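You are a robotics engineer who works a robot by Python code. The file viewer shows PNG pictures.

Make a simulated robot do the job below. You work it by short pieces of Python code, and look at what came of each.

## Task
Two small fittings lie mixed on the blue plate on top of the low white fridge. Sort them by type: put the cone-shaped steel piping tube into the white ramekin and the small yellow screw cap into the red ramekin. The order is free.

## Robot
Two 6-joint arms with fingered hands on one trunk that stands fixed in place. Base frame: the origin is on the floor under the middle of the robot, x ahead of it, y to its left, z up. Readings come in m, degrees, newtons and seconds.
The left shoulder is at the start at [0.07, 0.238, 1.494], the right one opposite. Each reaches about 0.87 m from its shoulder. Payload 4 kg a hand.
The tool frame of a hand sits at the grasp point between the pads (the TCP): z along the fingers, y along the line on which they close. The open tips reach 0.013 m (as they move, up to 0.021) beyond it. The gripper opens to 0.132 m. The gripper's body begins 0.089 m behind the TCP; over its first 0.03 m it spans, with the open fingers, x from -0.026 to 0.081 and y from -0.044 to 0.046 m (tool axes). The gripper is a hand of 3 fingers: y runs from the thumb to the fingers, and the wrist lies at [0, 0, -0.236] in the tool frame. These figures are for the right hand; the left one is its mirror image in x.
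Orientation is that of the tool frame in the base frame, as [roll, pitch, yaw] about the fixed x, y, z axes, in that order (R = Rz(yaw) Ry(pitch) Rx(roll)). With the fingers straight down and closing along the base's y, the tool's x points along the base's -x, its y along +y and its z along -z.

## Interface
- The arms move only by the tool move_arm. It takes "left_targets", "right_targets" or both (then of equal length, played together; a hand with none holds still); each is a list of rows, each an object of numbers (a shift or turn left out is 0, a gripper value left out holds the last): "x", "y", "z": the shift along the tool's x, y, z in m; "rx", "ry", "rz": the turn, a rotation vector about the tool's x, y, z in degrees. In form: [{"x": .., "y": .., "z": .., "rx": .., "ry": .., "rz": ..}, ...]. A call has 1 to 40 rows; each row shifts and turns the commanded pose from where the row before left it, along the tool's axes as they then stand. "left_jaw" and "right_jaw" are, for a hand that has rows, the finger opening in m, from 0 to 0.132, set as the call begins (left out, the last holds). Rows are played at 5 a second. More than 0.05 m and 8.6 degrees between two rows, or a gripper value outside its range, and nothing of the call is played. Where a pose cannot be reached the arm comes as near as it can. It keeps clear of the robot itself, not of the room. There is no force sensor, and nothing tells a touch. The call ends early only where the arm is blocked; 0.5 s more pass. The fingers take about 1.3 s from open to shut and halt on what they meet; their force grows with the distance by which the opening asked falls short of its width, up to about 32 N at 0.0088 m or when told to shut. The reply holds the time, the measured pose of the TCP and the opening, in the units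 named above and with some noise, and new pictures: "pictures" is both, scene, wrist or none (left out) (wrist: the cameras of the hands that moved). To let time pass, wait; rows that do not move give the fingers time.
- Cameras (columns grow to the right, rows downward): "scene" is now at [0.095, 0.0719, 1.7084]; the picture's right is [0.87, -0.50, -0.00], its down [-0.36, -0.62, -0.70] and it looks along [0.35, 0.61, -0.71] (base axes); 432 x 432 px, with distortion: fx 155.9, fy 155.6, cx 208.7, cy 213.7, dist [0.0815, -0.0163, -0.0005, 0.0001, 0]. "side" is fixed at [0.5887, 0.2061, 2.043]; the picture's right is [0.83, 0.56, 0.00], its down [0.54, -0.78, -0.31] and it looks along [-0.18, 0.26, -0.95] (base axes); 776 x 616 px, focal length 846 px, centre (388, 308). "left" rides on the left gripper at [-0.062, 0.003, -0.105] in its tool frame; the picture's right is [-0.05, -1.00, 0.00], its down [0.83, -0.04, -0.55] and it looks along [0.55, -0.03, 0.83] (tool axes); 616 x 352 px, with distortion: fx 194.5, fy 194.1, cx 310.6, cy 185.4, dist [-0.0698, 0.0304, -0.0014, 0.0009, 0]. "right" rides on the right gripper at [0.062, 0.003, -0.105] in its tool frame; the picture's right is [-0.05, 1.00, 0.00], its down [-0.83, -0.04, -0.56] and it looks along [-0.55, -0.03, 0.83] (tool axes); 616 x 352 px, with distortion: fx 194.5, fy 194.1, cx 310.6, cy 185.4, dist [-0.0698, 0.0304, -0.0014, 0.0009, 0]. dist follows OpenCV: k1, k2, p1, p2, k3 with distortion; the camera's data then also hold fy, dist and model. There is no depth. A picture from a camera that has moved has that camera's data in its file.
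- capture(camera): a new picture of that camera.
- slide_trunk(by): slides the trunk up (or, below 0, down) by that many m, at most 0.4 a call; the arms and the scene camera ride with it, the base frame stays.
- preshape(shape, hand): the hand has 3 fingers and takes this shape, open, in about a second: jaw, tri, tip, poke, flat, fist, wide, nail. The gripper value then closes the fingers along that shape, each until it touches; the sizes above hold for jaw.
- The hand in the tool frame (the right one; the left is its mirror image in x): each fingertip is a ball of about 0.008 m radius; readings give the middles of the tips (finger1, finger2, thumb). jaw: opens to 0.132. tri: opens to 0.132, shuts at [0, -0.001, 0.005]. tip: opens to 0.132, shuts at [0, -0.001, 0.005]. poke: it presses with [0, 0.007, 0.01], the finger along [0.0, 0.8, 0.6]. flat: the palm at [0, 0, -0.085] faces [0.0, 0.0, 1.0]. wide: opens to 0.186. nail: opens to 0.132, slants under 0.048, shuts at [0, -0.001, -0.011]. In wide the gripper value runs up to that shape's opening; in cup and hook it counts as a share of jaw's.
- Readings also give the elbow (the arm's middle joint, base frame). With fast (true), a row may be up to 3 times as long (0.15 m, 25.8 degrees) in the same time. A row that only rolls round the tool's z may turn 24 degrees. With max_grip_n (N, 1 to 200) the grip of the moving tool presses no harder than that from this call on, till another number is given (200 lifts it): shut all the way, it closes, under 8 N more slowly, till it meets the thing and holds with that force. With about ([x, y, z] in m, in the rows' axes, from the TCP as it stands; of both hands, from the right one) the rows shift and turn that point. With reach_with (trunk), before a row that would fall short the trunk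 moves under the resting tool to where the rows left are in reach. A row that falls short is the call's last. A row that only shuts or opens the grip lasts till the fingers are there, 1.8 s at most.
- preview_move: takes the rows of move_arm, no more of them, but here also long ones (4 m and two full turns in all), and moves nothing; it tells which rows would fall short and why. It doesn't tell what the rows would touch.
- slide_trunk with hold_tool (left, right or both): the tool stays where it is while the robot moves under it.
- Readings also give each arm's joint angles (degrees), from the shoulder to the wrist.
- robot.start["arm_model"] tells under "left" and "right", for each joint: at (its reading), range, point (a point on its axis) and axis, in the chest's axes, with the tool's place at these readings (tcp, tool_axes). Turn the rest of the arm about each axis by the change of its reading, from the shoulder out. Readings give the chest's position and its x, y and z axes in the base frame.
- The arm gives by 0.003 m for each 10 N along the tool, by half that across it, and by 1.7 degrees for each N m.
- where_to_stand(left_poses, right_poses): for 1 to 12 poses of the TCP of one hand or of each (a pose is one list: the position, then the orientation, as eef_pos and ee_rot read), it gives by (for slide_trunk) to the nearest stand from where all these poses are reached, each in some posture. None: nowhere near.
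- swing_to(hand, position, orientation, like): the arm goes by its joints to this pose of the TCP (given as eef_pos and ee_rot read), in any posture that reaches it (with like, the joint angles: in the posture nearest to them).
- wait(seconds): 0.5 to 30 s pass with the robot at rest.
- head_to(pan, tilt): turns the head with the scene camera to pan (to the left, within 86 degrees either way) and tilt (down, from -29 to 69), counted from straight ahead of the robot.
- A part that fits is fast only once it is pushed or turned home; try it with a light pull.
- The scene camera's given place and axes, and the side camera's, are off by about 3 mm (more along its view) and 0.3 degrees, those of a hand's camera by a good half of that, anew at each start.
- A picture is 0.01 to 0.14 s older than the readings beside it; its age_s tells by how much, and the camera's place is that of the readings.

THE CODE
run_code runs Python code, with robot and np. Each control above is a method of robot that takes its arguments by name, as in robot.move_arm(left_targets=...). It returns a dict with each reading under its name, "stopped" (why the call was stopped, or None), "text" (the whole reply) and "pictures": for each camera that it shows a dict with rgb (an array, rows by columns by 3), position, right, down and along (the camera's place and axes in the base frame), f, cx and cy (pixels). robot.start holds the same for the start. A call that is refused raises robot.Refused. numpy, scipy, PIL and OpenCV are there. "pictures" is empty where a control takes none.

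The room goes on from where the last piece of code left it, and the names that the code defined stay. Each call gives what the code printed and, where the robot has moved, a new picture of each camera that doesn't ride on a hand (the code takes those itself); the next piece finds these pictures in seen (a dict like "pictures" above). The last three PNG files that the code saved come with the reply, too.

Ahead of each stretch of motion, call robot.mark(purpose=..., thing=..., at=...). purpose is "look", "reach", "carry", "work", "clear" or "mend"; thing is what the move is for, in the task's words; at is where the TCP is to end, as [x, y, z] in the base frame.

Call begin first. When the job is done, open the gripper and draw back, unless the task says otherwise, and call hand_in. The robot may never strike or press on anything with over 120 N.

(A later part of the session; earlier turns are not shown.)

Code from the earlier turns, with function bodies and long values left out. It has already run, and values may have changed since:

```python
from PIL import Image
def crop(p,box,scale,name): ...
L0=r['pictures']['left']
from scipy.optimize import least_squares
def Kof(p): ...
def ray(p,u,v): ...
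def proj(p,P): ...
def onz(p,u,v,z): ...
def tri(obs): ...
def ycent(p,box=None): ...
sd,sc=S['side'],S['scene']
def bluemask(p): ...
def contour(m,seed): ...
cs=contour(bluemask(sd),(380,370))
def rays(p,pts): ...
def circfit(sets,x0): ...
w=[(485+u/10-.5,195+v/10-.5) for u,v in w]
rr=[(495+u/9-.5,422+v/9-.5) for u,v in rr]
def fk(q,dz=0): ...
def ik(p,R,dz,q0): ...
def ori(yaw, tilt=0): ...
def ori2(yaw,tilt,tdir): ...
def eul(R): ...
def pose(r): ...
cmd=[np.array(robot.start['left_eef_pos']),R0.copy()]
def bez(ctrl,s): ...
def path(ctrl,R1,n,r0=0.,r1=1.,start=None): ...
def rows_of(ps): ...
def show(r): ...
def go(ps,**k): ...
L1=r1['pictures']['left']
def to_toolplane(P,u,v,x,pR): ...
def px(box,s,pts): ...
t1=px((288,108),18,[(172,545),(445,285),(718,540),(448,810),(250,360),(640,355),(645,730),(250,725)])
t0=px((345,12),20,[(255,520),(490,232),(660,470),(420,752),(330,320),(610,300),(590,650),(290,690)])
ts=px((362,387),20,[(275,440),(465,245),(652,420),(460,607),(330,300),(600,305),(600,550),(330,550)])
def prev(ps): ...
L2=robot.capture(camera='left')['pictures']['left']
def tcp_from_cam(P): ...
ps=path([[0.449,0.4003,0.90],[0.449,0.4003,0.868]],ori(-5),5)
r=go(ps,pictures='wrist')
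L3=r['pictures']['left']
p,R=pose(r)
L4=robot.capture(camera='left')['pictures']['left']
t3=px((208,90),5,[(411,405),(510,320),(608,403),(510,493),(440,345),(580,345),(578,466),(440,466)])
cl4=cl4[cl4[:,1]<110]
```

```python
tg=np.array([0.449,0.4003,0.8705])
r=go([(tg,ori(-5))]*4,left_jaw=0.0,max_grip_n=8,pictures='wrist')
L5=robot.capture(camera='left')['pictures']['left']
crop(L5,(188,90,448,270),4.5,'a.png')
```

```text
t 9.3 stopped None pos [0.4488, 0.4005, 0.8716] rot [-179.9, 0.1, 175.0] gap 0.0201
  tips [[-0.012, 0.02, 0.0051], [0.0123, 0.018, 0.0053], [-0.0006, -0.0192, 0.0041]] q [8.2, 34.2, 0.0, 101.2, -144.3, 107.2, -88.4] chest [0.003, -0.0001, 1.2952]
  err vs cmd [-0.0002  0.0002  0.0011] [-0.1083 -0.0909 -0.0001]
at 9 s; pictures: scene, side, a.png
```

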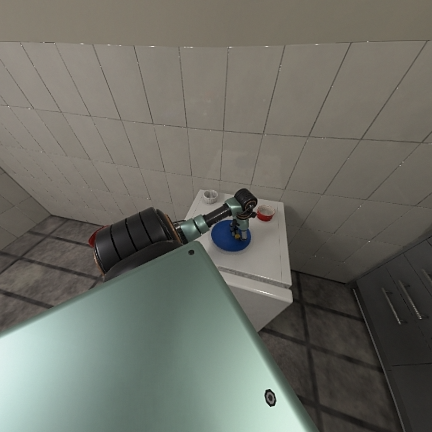

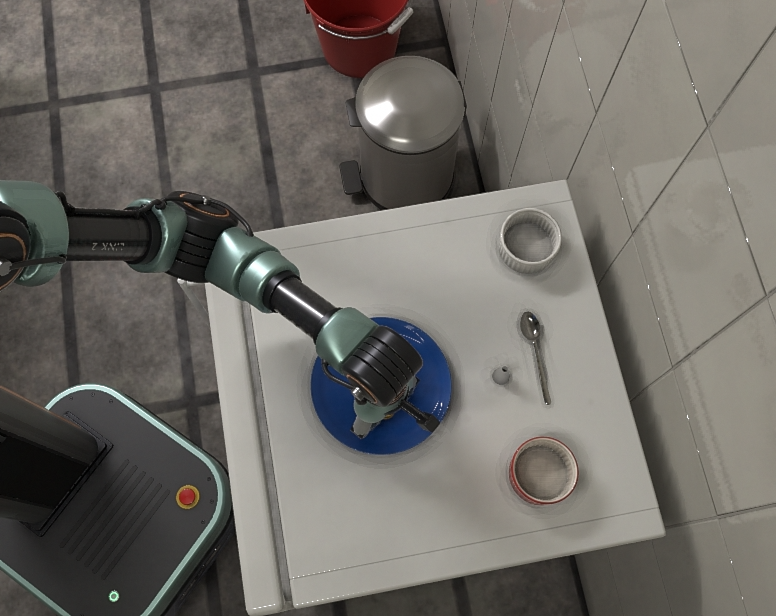

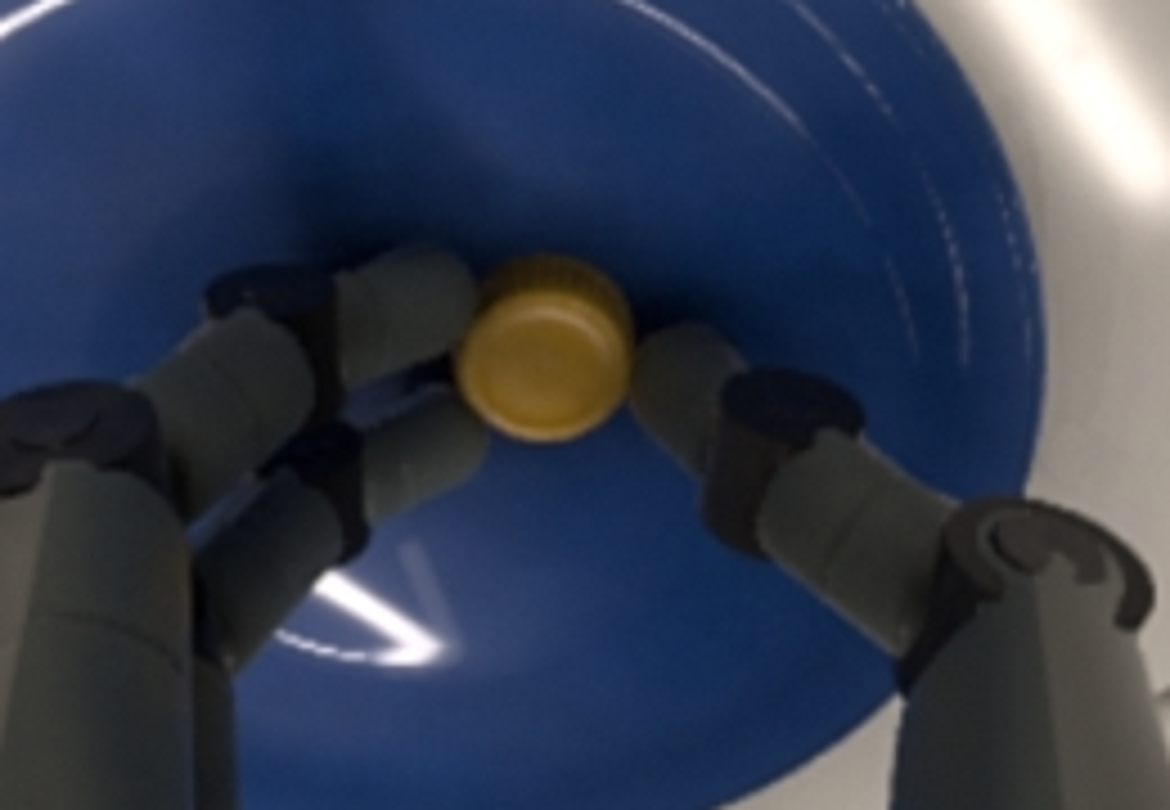

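```python
Rred=ori2(-12,13,-15)
ps=[(tg+[0,0,0.005],ori(-5)),(tg+[0,0,0.013],ori(-5))]
ps+=path([[0.452,0.401,0.925],[0.56,0.425,0.945],[0.675,0.448,0.925]],Rred,12,start=ps[-1])
for p_,R_ in ps: print(p_)
t=prev(ps);print(t)
if t.startswith('every'):
    robot.mark(purpose='carry',thing='small yellow screw cap',at=[0.678,0.449,0.882])
    r=go(ps,pictures='wrist')
    L6=robot.capture(camera='left')['pictures']['left']
    crop(L6,(0,0,616,352),2,'a.png');crop(L6,(208,70,428,250),5,'b.png')
```

```text
[0.449  0.4003 0.8755]
[0.449  0.4003 0.8835]
[0.451  0.4008 0.8916]
[0.4595 0.4026 0.9031]
[0.4759 0.4062 0.9138]
[0.4984 0.4111 0.9223]
[0.5249 0.4168 0.9282]
[0.5534 0.4229 0.9316]
[0.5822 0.429  0.9328]
[0.6093 0.4346 0.9323]
[0.6333 0.4396 0.9306]
[0.6528 0.4435 0.9284]
[0.6669 0.4464 0.9263]
[0.675 0.448 0.925]
every row is in reach
left fingertips at the last pose, as now bent (base frame): [[0.692, 0.464, 0.921], [0.669, 0.467, 0.916], [0.672, 0.429, 0.92]]
t 12.6 stopped None pos [0.677, 0.4474, 0.923] rot [-179.3, 12.9, 167.7] gap 0.0191
  tips [[-0.0125, 0.0189, 0.0057], [0.0117, 0.0159, 0.0047], [-0.0004, -0.018, 0.0041]] q [51.8, 23.3, 0.0, 44.9, -158.9, 87.5, -118.3] chest [0.0038, 0.0017, 1.2944]
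  err vs cmd [ 0.002  -0.0006 -0.002 ] [ 0.0098  0.0816 -0.3805]
at 13 s; pictures: scene, side, a.png, b.png
```

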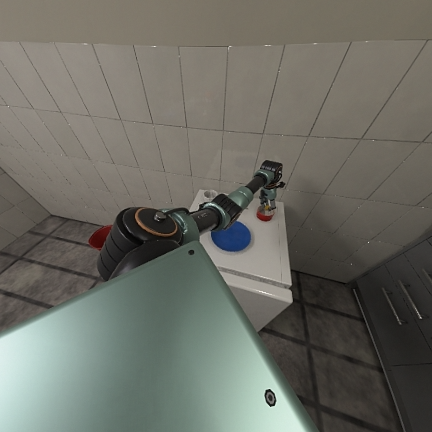

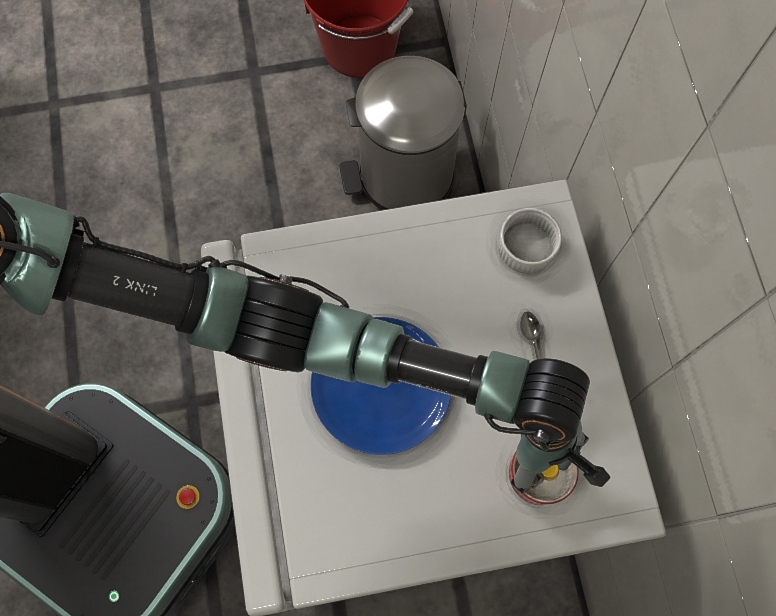

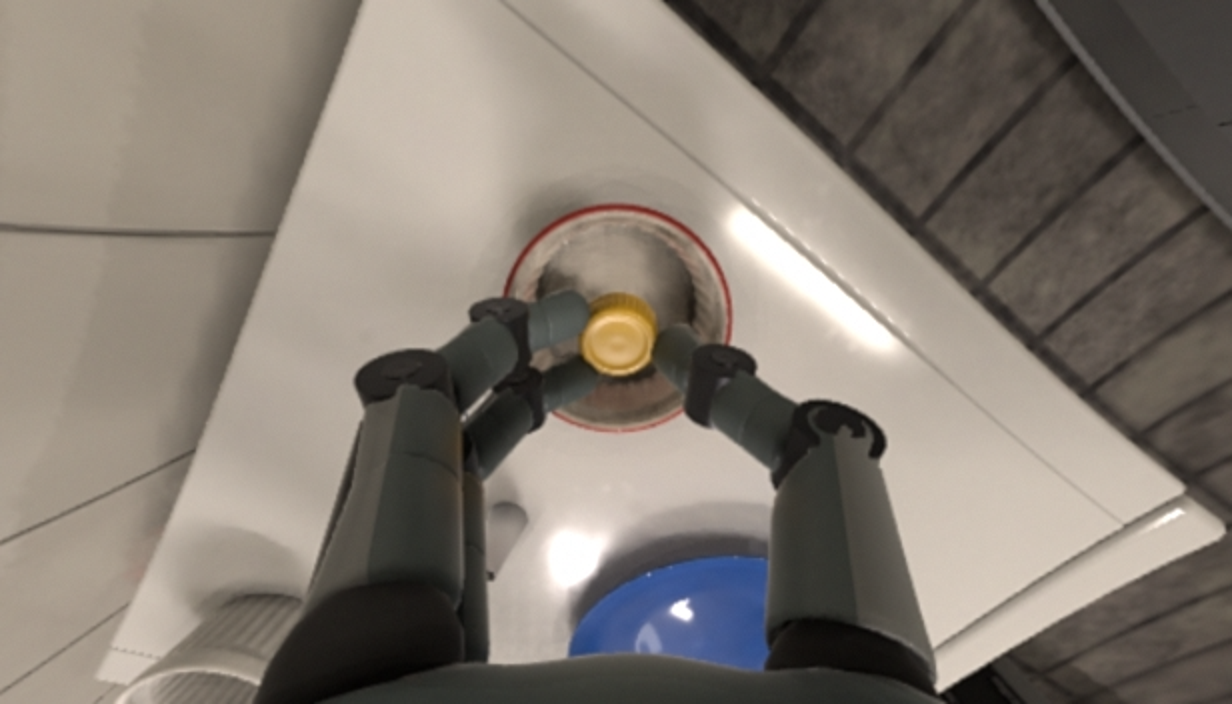

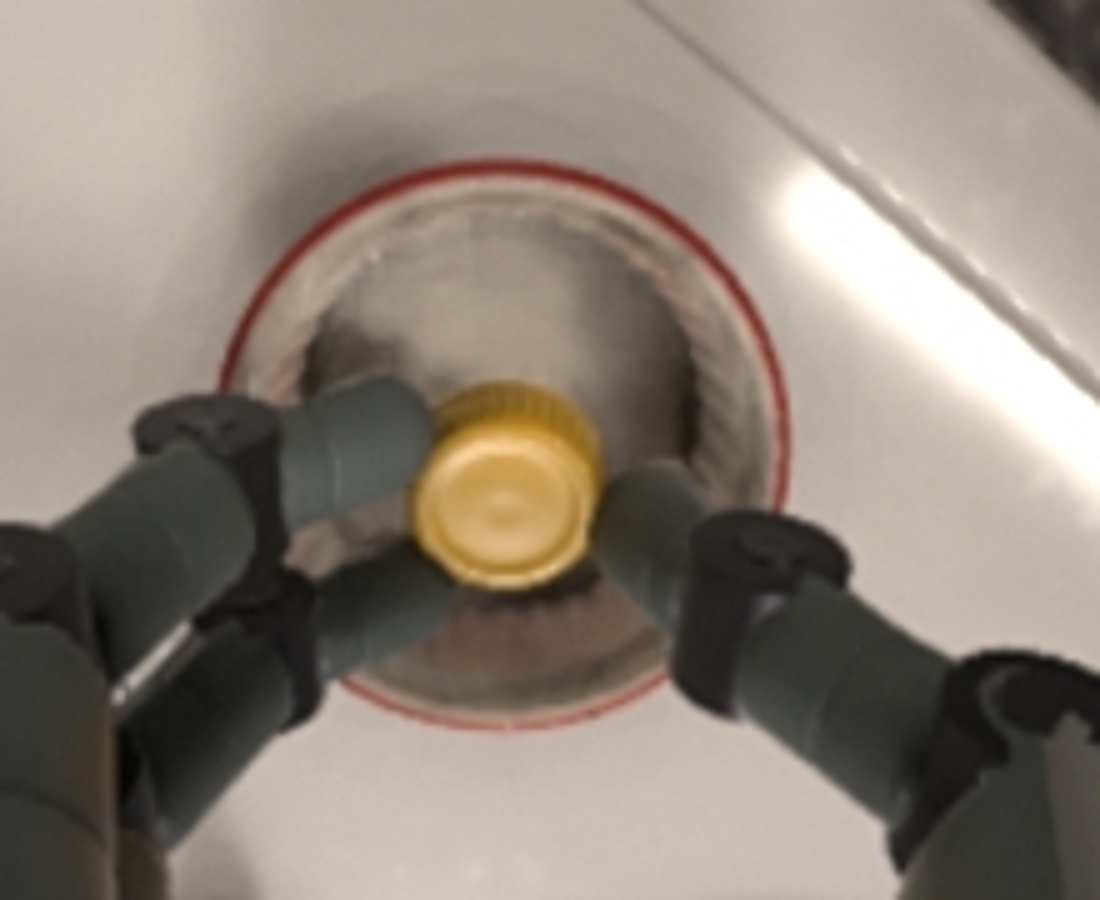

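```python
p,R=pose(r);pc=L6['position']-R@np.array([-0.062,0.003,-0.105]);print('tcp by cam',pc)
ro=px((208,70),5,[(500,158),(220,380),(792,430),(505,732),(300,240),(700,232),(345,688),(668,682),(785,505)])
xo,e=circfit([rays(L6,ro),rays(sd,rr)],[0.677,0.449,0.895,0.045]);print('rim outer',xo,e)
def fitz(P,pts,z):
    Q=np.array([onz(P,u,v,z) for u,v in pts])
    s=least_squares(lambda x:np.hypot(Q[:,0]-x[0],Q[:,1]-x[1])-x[2],[*Q.mean(0)[:2],0.04]);return s.x
fl=px((208,70),5,[(303,385),(345,285),(500,222),(640,275),(697,400),(690,470),(560,605),(480,610)])
fs=px((495,422),9,[(185,440),(230,290),(400,222),(560,285),(640,450),(590,620),(450,695),(260,620)])
print('floor',circfit([rays(L6,fl),rays(sd,fs)],[0.677,0.449,0.86,0.04]))
for z in (0.853,0.858,0.863,0.868):print(z,fitz(L6,fl,z),fitz(sd,fs,z))
ri=px((208,70),5,[(500,190),(250,385),(762,430),(505,715),(325,258),(680,255)])
print('inner',fitz(L6,ri,xo[2]))
# knuckle discs
for n,(u,v,x) in dict(th_disc=(770,550,-0.009),th_out=(850,565,-0.009),th_in=(692,545,-0.009),th_far=(712,712,0.009),f1_disc=(205,425,-0.021),f1_out=(135,430,-0.021),f1_in=(280,430,-0.021),f1_far=(250,580,-0.003)).items():
    print(n,to_toolplane(L6,*px((208,70),5,[(u,v)])[0],x,(pc,R)))
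print('cone',tri([(L6,492/2,576/2),(sd,480+495/20-.5,350+380/20-.5)]))
crop(L6,(225,235,285,305),13,'a.png')
```

```text
tcp by cam [0.6758 0.4474 0.9241]
rim outer [0.6761 0.4481 0.8967 0.0448] 0.0008134636089261186
floor (array([0.6767, 0.4481, 0.8691, 0.0354]), np.float64(0.0005302423938979712))
0.853 [0.6734 0.4484 0.0388] [0.6776 0.4516 0.0359]
0.858 [0.6745 0.4483 0.0378] [0.6773 0.4505 0.0357]
0.863 [0.6755 0.4481 0.0367] [0.6769 0.4495 0.0356]
0.868 [0.6766 0.448  0.0357] [0.6765 0.4485 0.0354]
inner [0.6753 0.4479 0.0405]
th_disc [-0.009  -0.0273 -0.0175]
th_out [-0.009  -0.0353 -0.0198]
th_in [-0.009  -0.0189 -0.0172]
th_far [ 0.009  -0.023  -0.0232]
f1_disc [-0.021   0.0308 -0.0185]
f1_out [-0.021   0.0371 -0.0203]
f1_in [-0.021   0.0234 -0.0189]
f1_far [-0.003   0.0281 -0.0186]
cone (array([0.5584, 0.535 , 0.8948]), [0.0021899297764510933, 0.0021899297764513023])
at 13 s; pictures: a.png
```

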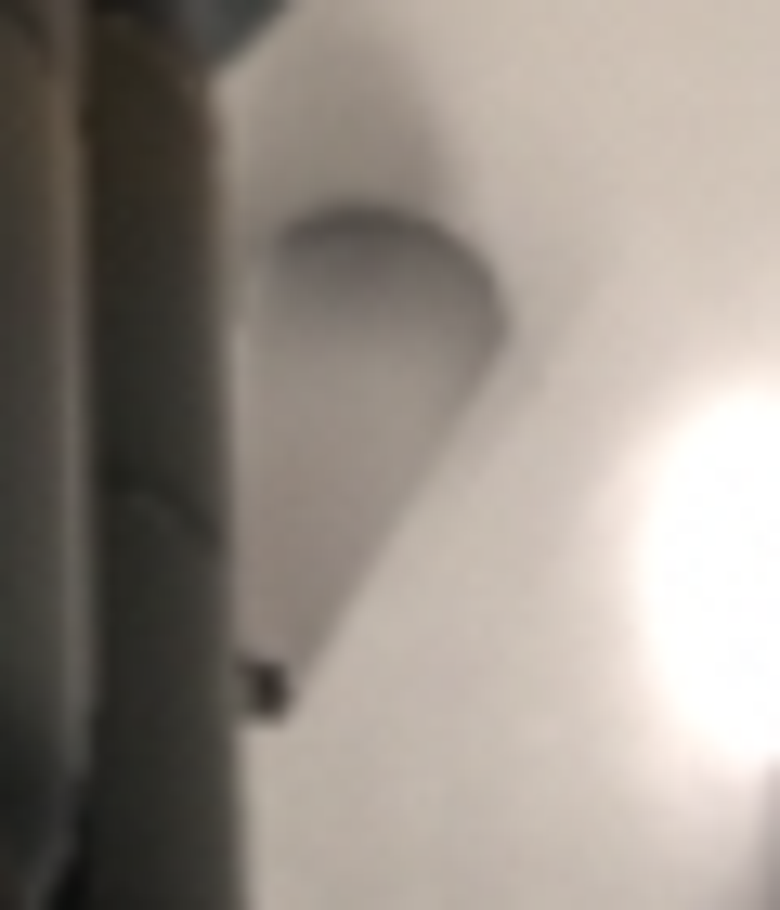

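```python
def handpts(gap):
    d=(gap-0.019)/2;out=[]
    for x0,ty,ky,my in ((-0.012,0.018,0.0305,0.046),(0.012,0.018,0.0305,0.046),(0,-0.018,-0.0275,-0.046)):
        s=np.sign(ty);T=np.array([x0,ty+s*d,0.005]);K=np.array([x0,ky+s*0.78*d,-0.018]);M=np.array([x0,my+s*0.35*d,-0.047])
        for A,B,rad in ((T,K,0.008),(K,M,0.0085)):
            for t in np.linspace(0,1,8): out.append((*(A+(B-A)*t),rad))
        for sx in (-0.009,0.009):
            for a in np.linspace(0,2*np.pi,16,endpoint=False): out.append((x0+sx,K[1]+0.008*np.cos(a),K[2]+0.008*np.sin(a),0))
    return np.array(out)
def clear(p,R,gap,c,ri,zr,zf,rf):
    H=handpts(gap);W=p+H[:,:3]@R.T;rho=np.hypot(W[:,0]-c[0],W[:,1]-c[1]);z=W[:,2]
    rw=rf+(ri-rf)*np.clip((z-zf)/(zr-zf),0,1)
    d=np.where(z<zr,rw-rho,np.hypot(np.maximum(ri-rho,0),z-zr))
    return (d-H[:,3]).min()
from scipy.optimize import minimize
for z in (0.89,0.887,0.884,0.881,0.878,0.875):
    s=minimize(lambda x:-clear(np.array([x[0],x[1],z]),R,0.027,(0.676,0.448),0.041,0.8967,0.86,0.037),[0.679,0.445],method='Nelder-Mead',options=dict(xatol=1e-5,fatol=1e-6,initial_simplex=[[0.679,0.445],[0.681,0.445],[0.679,0.447]]))
    print(z,s.x,round(-s.fun,4))
```

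```text
0.89 [0.6838 0.4429] 0.0022
0.887 [0.6849 0.4425] 0.0008
0.884 [0.6849 0.4425] -0.0001
0.881 [0.6826 0.443 ] -0.0012
0.878 [0.6812 0.4435] -0.0026
0.875 [0.6812 0.4433] -0.0037
at 13 s; pictures: none, as the robot has not moved
```

```python
tg=np.array([0.6818,0.4437,0.8875])
ps=path([[0.680,0.4445,0.903],tg],Rred,4)
t=prev(ps);print(t)
if t.startswith('every'):
    r=go(ps,pictures='wrist');L7=r['pictures']['left']
    crop(L7,(198,70,428,270),4.5,'a.png')
    p,R=pose(r)
    if r['stopped'] is None and r['left_finger_gap']>0.015 and np.linalg.norm(p-tg)<0.005:
        robot.mark(purpose='clear',thing='small yellow screw cap',at=[0.675,0.448,0.93])
        r=go([(tg,Rred)],left_jaw=0.028,pictures='wrist')
        L8=robot.capture(camera='left')['pictures']['left']
        crop(L8,(198,70,428,270),4.5,'b.png')
```

```text
every row is in reach
left fingertips at the last pose, as now bent (base frame): [[0.698, 0.459, 0.884], [0.675, 0.461, 0.878], [0.679, 0.425, 0.882]]
t 13.8 stopped None pos [0.6815, 0.4452, 0.8885] rot [-179.4, 13.1, 167.8] gap 0.0191
  tips [[-0.012, 0.0185, 0.0052], [0.0117, 0.0159, 0.0047], [-0.0004, -0.018, 0.0041]] q [53.9, 21.7, 0.0, 35.2, -160.3, 79.9, -120.4] chest [0.0038, -0.0001, 1.2953]
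  err vs cmd [-0.0003  0.0015  0.001 ] [ 0.0632 -0.1343 -0.2579]
t 15.3 stopped None pos [0.6848, 0.4432, 0.8897] rot [-179.5, 13.2, 167.7] gap 0.0276
  tips [[-0.0117, 0.0205, 0.0039], [0.0116, 0.0188, 0.0048], [-0.0004, -0.0198, 0.0026]] q [53.9, 21.6, 0.0, 35.5, -160.4, 79.9, -120.3] chest [0.0035, -0.0002, 1.2952]
  err vs cmd [ 0.003  -0.0005  0.0022] [ 0.1373 -0.2526 -0.3352]
at 16 s; pictures: scene, side, a.png, b.png
```

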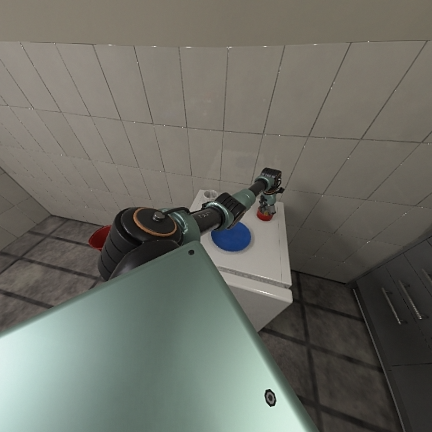

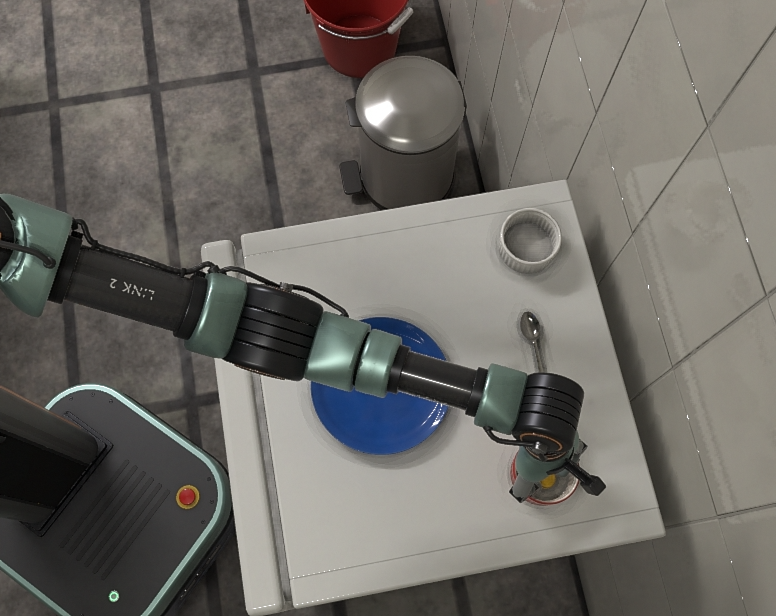

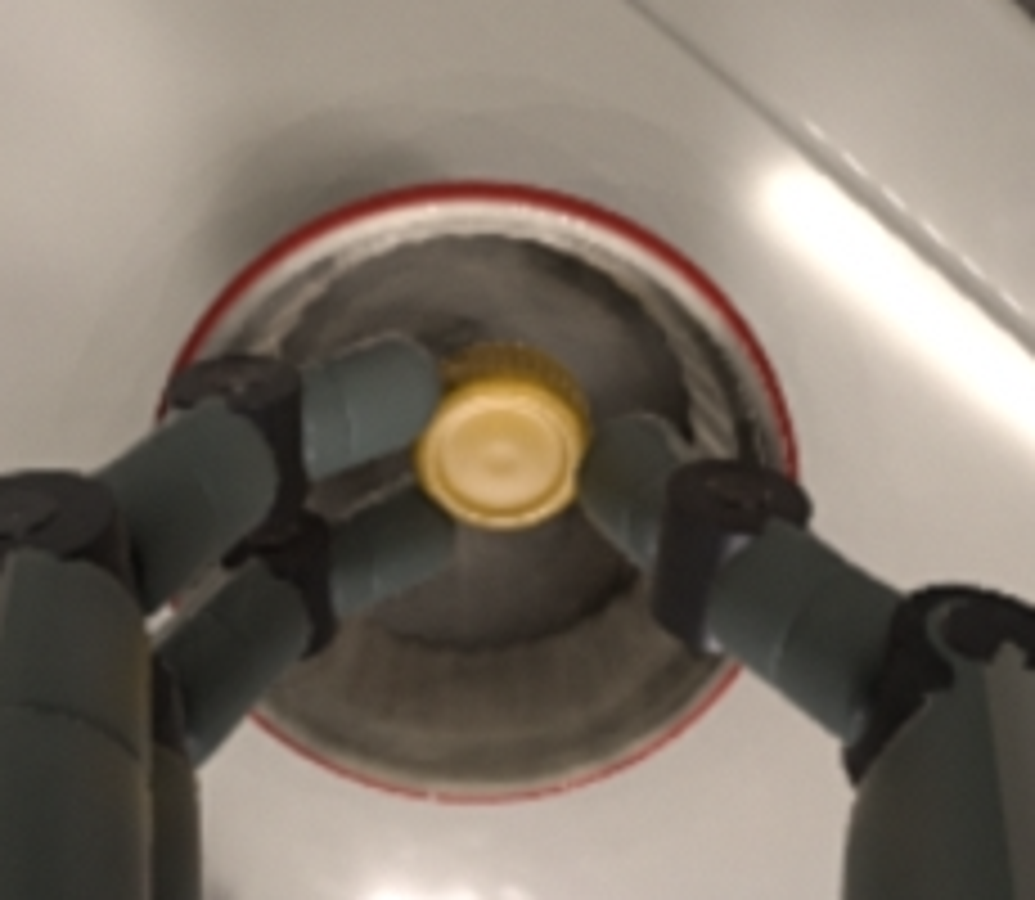

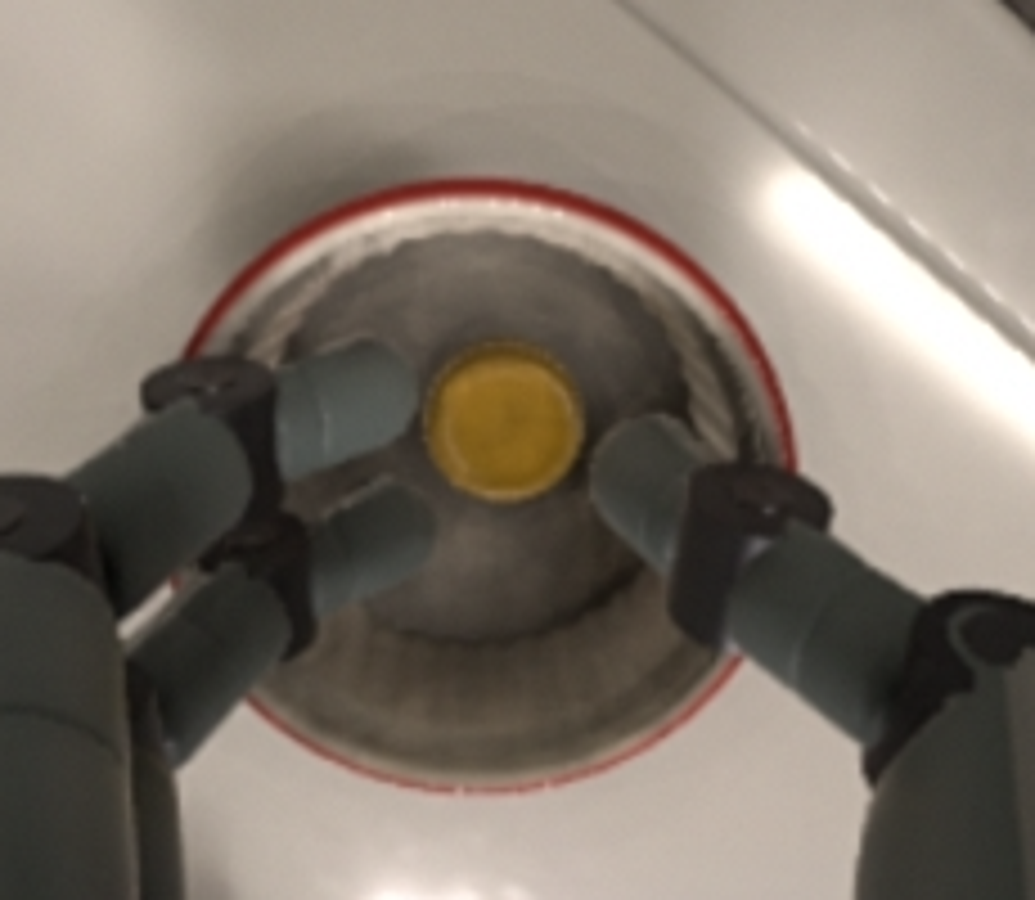

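```python
t8=px((198,70),4.5,[(428,430),(503,355),(582,428),(503,501),(450,376),(558,376),(558,481),(450,481)])
for z in (0.868,0.872,0.876,0.88): print(z,fitz(L8,t8,z))
Rcone=ori(28,9)
ps=[(tg+[-0.0015,0.0005,0.008],Rred),(tg+[-0.004,0.0015,0.022],Rred)]
ps+=path([[0.672,0.448,0.945],[0.60,0.505,0.945],[0.556,0.535,0.927]],Rcone,10,start=ps[-1])
t=prev(ps);print(t)
for p_,R_ in ps: print(p_)
print(max(np.linalg.norm([a['rx'],a['ry'],a['rz']]) for a in rows_of(ps)))
if t.startswith('every'):
    robot.mark(purpose='reach',thing='cone-shaped steel piping tube',at=[0.5586,0.537,0.877])
    r=go(ps,pictures='wrist')
    L9=robot.capture(camera='left')['pictures']['left']
    crop(L9,(0,0,616,352),2,'a.png');crop(L9,(260,115,360,215),10,'b.png')
```

```text
0.868 [0.6837 0.4453 0.0124]
0.872 [0.6848 0.4452 0.012 ]
0.876 [0.6858 0.4451 0.0117]
0.88 [0.6868 0.4449 0.0113]
every row is in reach
left fingertips at the last pose, as now bent (base frame): [[0.557, 0.56, 0.923], [0.538, 0.546, 0.92], [0.566, 0.517, 0.922]]
[0.6803 0.4442 0.8955]
[0.6778 0.4452 0.9095]
[0.6758 0.4465 0.9161]
[0.6687 0.4516 0.9254]
[0.656  0.4611 0.9329]
[0.6395 0.4736 0.9373]
[0.6211 0.4875 0.9388]
[0.6027 0.5013 0.9381]
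[0.5858 0.5139 0.9356]
[0.5717 0.524  0.9323]
[0.5616 0.5312 0.9291]
[0.556 0.535 0.927]
5.670214835229136
t 18.5 stopped None pos [0.5567, 0.5356, 0.9269] rot [180.0, 9.1, -152.1] gap 0.0276
  tips [[-0.0118, 0.0218, 0.0049], [0.0123, 0.0222, 0.0051], [-0.0004, -0.023, 0.0036]] q [30.0, 39.3, 0.0, 73.1, -147.9, 97.7, -73.7] chest [0.0034, 0.0014, 1.2954]
  err vs cmd [ 0.0007  0.0006 -0.0001] [ 0.0469 -0.0883 -0.1   ]
at 18 s; pictures: scene, side, a.png, b.png
```

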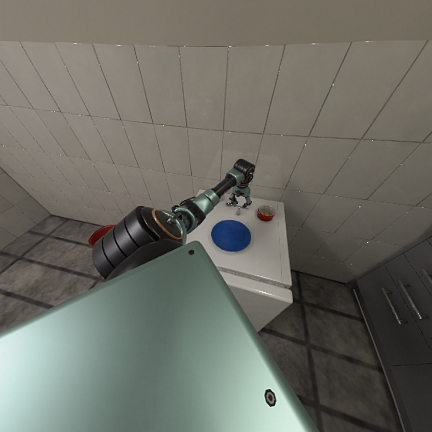

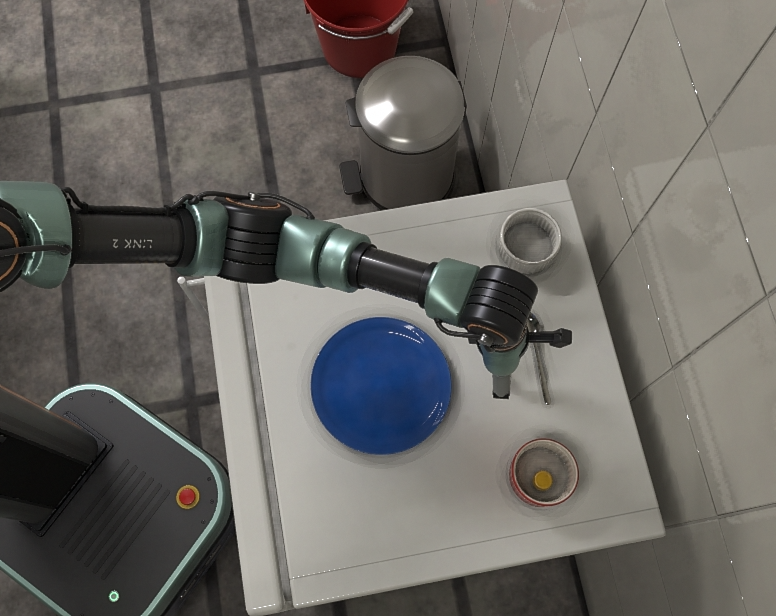

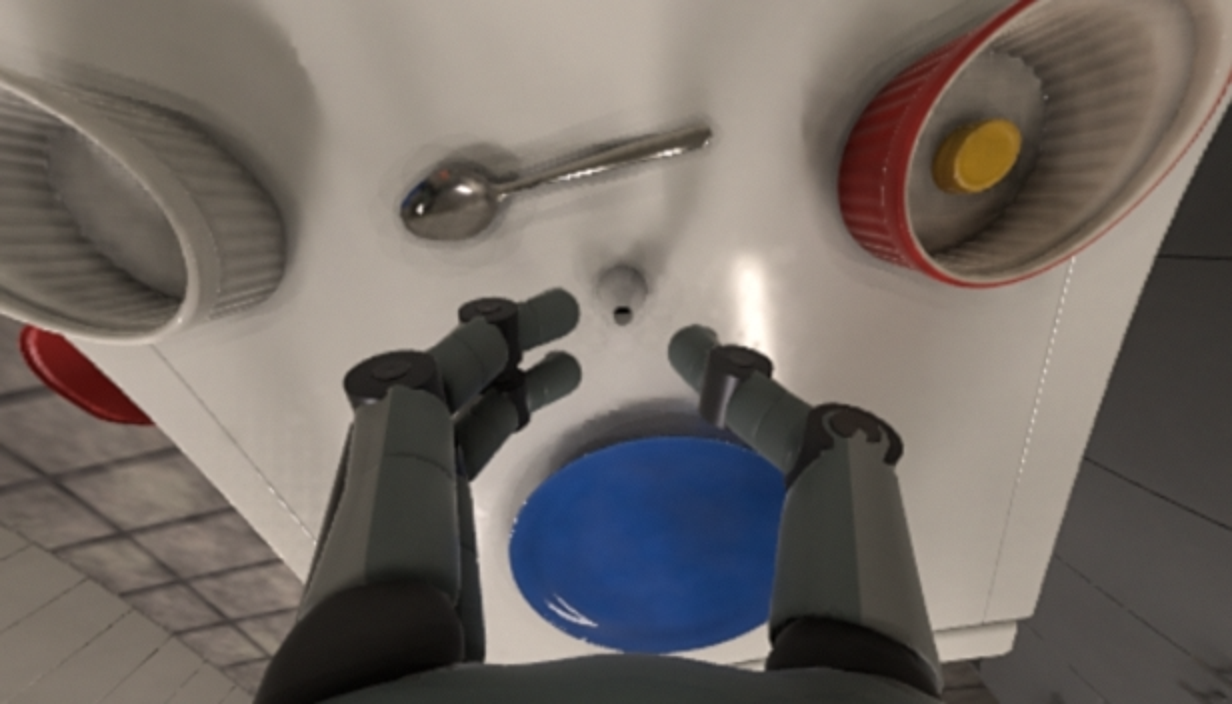

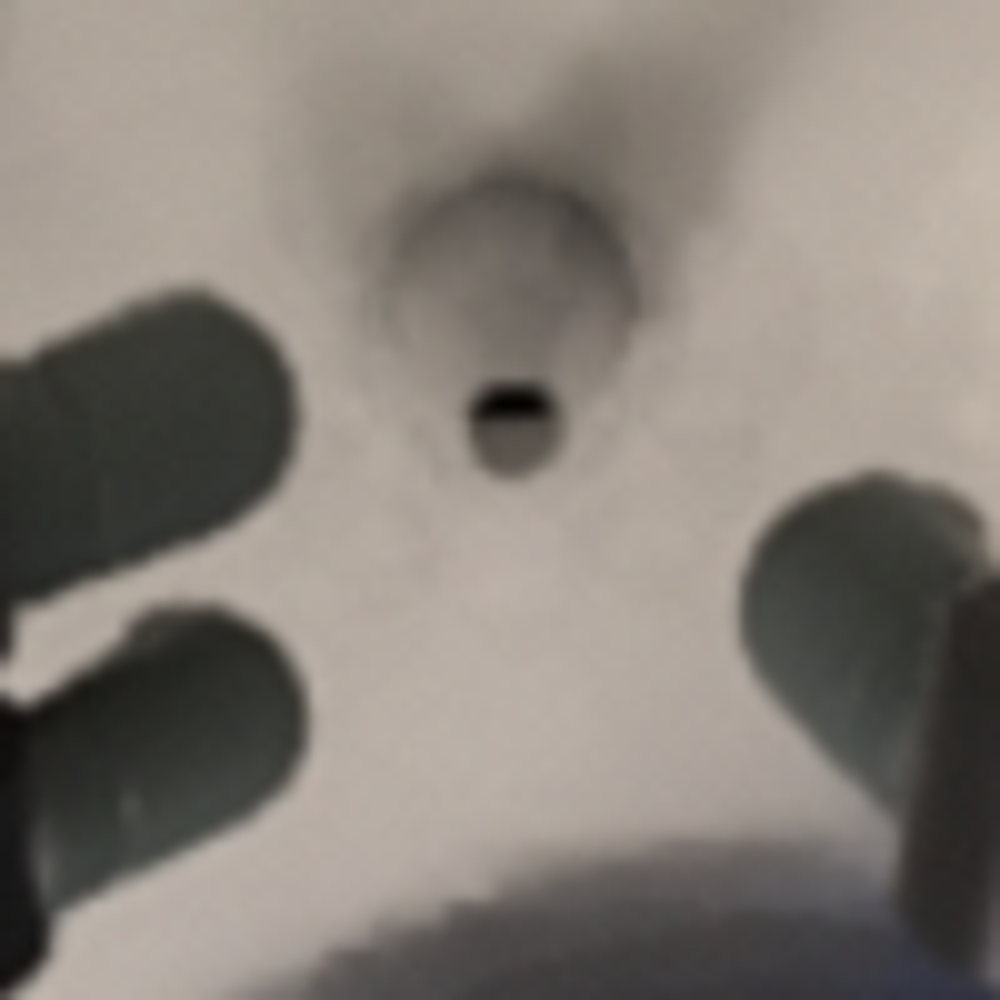

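```python
p,R=pose(r);pc=L9['position']-R@np.array([-0.062,0.003,-0.105]);print('tcp by cam',pc)
tip9=px((260,115),10,[(515,428)])[0];tip6=px((225,235),13,[(245,692)])[0];tips=(480+495/20-.5,350+380/20-.5)
print(tri([(L9,*tip9),(L6,*tip6)]),tri([(L9,*tip9),(sd,*tips)]))
b9=px((260,115),10,[(385,300),(420,212),(510,175),(600,210),(637,300)])
b6=px((225,235),13,[(275,245),(370,207),(465,245),(510,325)])
print('base',circfit([rays(L9,b9),rays(L6,b6)],[0.558,0.537,0.85,0.0125]))
for z in (0.848,0.851,0.854):print(z,fitz(L9,b9,z))
for z in (0.885,0.89,0.895):print(z,onz(L9,*tip9,z), np.linalg.norm(onz(L9,tip9[0]-4.7,tip9[1],z)-onz(L9,tip9[0]+4.7,tip9[1],z)))
w9=[(u/2,v/2) for u,v in [(10,70),(100,118),(175,185),(213,255),(205,305),(160,338),(100,343),(20,322)]]
print('white',circfit([rays(L9,w9),rays(sd,w)],[0.4845,0.73,0.895,0.045]))
print('cap in red',tri([(L9,986/2,152/2),(seen['side'],*ycent(seen['side'],(525,465,560,495))[:2])]))
```

```text
tcp by cam [0.5569 0.5353 0.9274]
(array([0.5585, 0.5354, 0.8943]), [9.29987002310222e-05, 9.299870023125135e-05]) (array([0.5592, 0.5361, 0.8982]), [0.00021035401132507513, 0.0002103540113251459])
base (array([0.5584, 0.5353, 0.8513, 0.0124]), np.float64(0.0001867366902931865))
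0.848 [0.5579 0.535  0.0126]
0.851 [0.5585 0.5353 0.0124]
0.854 [0.5591 0.5357 0.0122]
0.885 [0.5561 0.5339 0.885 ] 0.007783400397918983
0.89 [0.5574 0.5347 0.89  ] 0.007533772418511759
0.895 [0.5586 0.5355 0.895 ] 0.0072841444391044405
white (array([0.4828, 0.7295, 0.8918, 0.0466]), np.float64(0.0022730953478568333))
cap in red (array([0.6811, 0.4385, 0.8678]), [0.004531446401155471, 0.004531446401155273])
at 18 s; pictures: none, as the robot has not moved
```

```python
tg=np.array([0.5581,0.5327,0.878])
ps=path([[0.5578,0.5329,0.905],tg],Rcone,5)
r=go(ps,pictures='wrist');L10=r['pictures']['left']
crop(L10,(240,120,380,230),7,'a.png')
p,R=pose(r)
ax=np.array([0.5585,0.5354,0.8734]);loc=R.T@(ax-p);print('cone axis in tool',loc)
if r['stopped'] is None and abs(loc[0])<0.003 and abs(loc[1]-0.0022)<0.003:
    r=go([(tg,Rcone)],left_jaw=0.0,max_grip_n=6,pictures='wrist')
    L11=robot.capture(camera='left')['pictures']['left']
    crop(L11,(240,120,380,230),7,'b.png')
```

```text
t 19.9 stopped None pos [0.5582, 0.5334, 0.8765] rot [179.9, 9.0, -152.2] gap 0.0276
  tips [[-0.0118, 0.0218, 0.0049], [0.0123, 0.0222, 0.0051], [-0.0004, -0.023, 0.0036]] q [28.4, 36.4, 0.0, 68.1, -150.4, 91.3, -75.4] chest [0.0037, 0.0011, 1.2954]
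  err vs cmd [ 0.0001  0.0007 -0.0015] [ 0.0873  0.0462 -0.1844]
cone axis in tool [-0.0007  0.0016  0.0033]
t 21.2 stopped None pos [0.5582, 0.5318, 0.8787] rot [179.9, 9.0, -152.2] gap 0.0045
  tips [[-0.0117, 0.0143, 0.0057], [0.0128, 0.008, 0.0061], [0.0003, -0.0139, 0.004]] q [28.4, 36.4, 0.0, 68.1, -150.4, 91.3, -75.4] chest [0.0035, 0.0011, 1.2954]
  err vs cmd [ 0.0001 -0.0009  0.0007] [ 0.0873  0.0462 -0.1844]
at 21 s; pictures: scene, side, a.png, b.png
```

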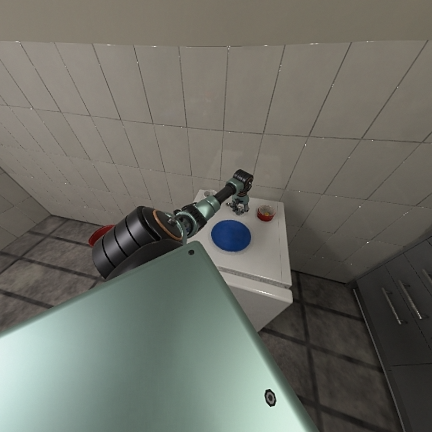

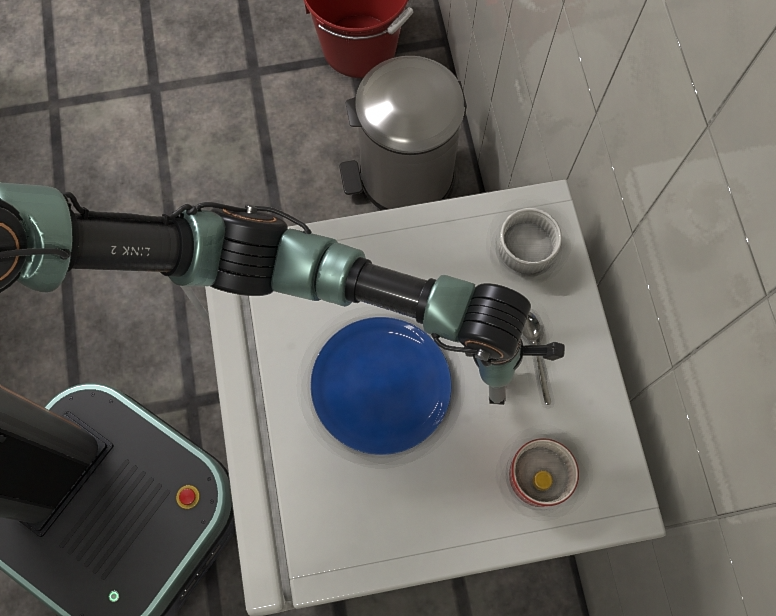

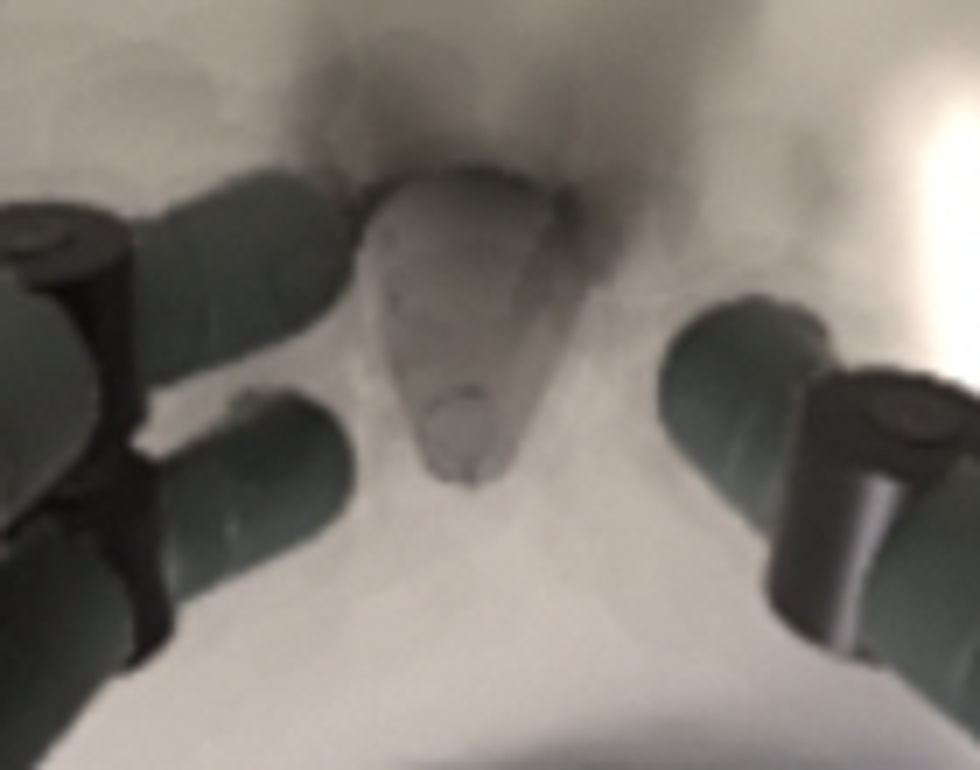

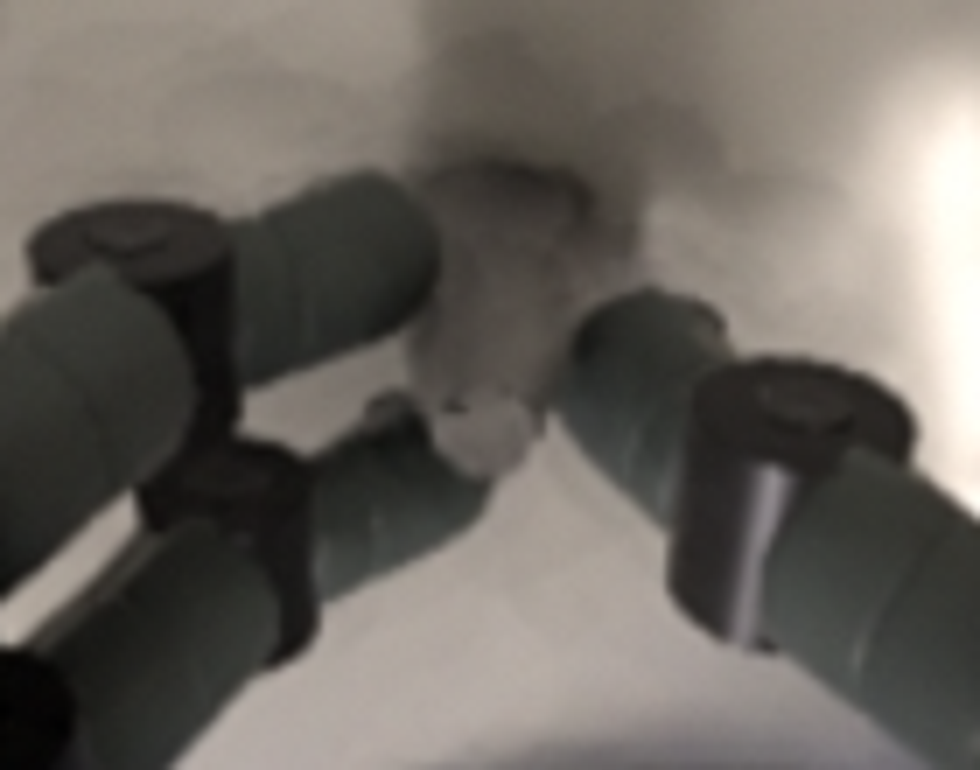

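```python
robot.mark(purpose='carry',thing='cone-shaped steel piping tube',at=[0.486,0.729,0.883])
ps=[(tg+[0,0,dz],Rcone) for dz in (0.005,0.013,0.023,0.033)]
r=go(ps,pictures='wrist')
L12=robot.capture(camera='left')['pictures']['left']
crop(L12,(240,120,380,230),7,'b.png')
```

```text
t 22.5 stopped None pos [0.558, 0.5332, 0.9098] rot [179.9, 9.1, -152.2] gap 0.001
  tips [[-0.0115, 0.0103, 0.0052], [0.0123, 0.0065, 0.0044], [0.0003, -0.0077, 0.0026]] q [29.3, 38.2, 0.0, 71.9, -148.8, 95.7, -74.1] chest [0.0036, 0.0012, 1.2954]
  err vs cmd [-0.0001  0.0005 -0.0012] [ 0.1341 -0.0422 -0.1843]
at 22 s; pictures: scene, side, b.png
```

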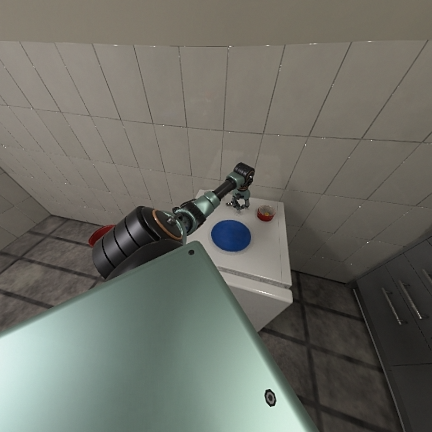

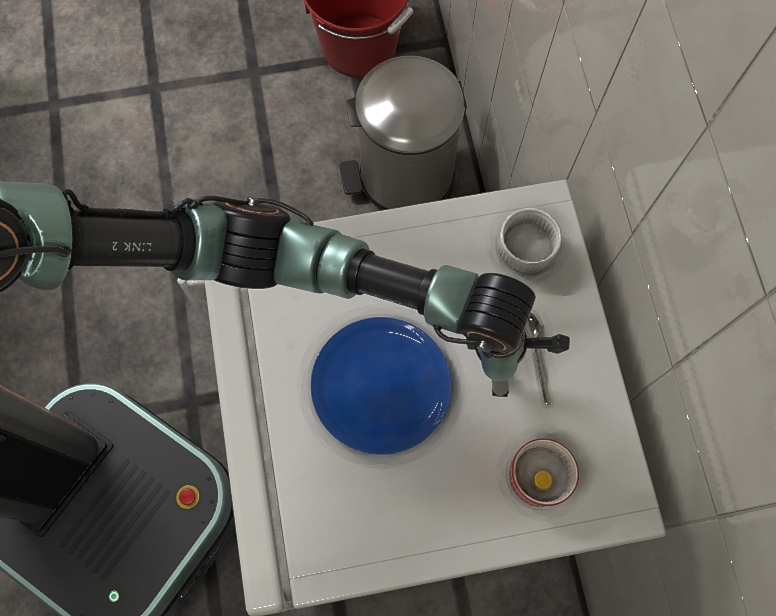

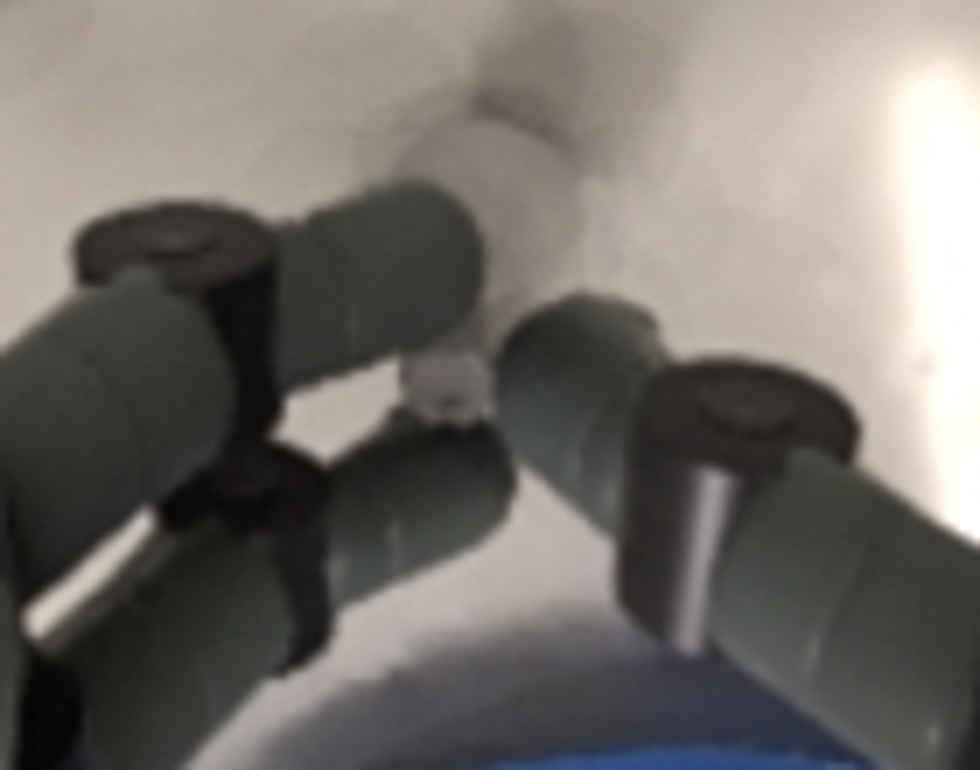

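```python
L13=robot.capture(camera='left')['pictures']['left']
def enh(P,box,s,name,lo=None,hi=None):
    a=P['rgb'][box[1]:box[3],box[0]:box[2]].astype(float)
    lo=np.percentile(a,1) if lo is None else lo;hi=np.percentile(a,97) if hi is None else hi
    a=np.clip((a-lo)/(hi-lo),0,1)*255
    Image.fromarray(a.astype(np.uint8)).resize((int(a.shape[1]*s),int(a.shape[0]*s)),Image.BICUBIC).save(name)
enh(L13,(270,110,355,200),11,'a.png',40,190)
SC=robot.capture(camera='scene')['pictures']['scene']
enh(SC,(218,185,262,225),22,'b.png')
crop(L13,(0,0,616,352),2,'c.png')
p,R=pose(r)
print(proj(L13,[[0.5585,0.5354,0.8513],[0.5585,0.5354,0.8945]]), (proj(L13,[[0.5585,0.5354,0.8513],[0.5585,0.5354,0.8945]])-[270,110]+.5)*11)
print((proj(SC,[[0.5585,0.5354,0.8513],p])-[218,185]+.5)*22)
```

```text
[[308.7245 148.2688]
 [308.5627 163.2623]] [[431.4699 426.4564]
 [429.69   591.3848]]
[[445.2756 669.8546]
 [479.5141 515.7166]]
at 22 s; pictures: a.png, b.png, c.png
```

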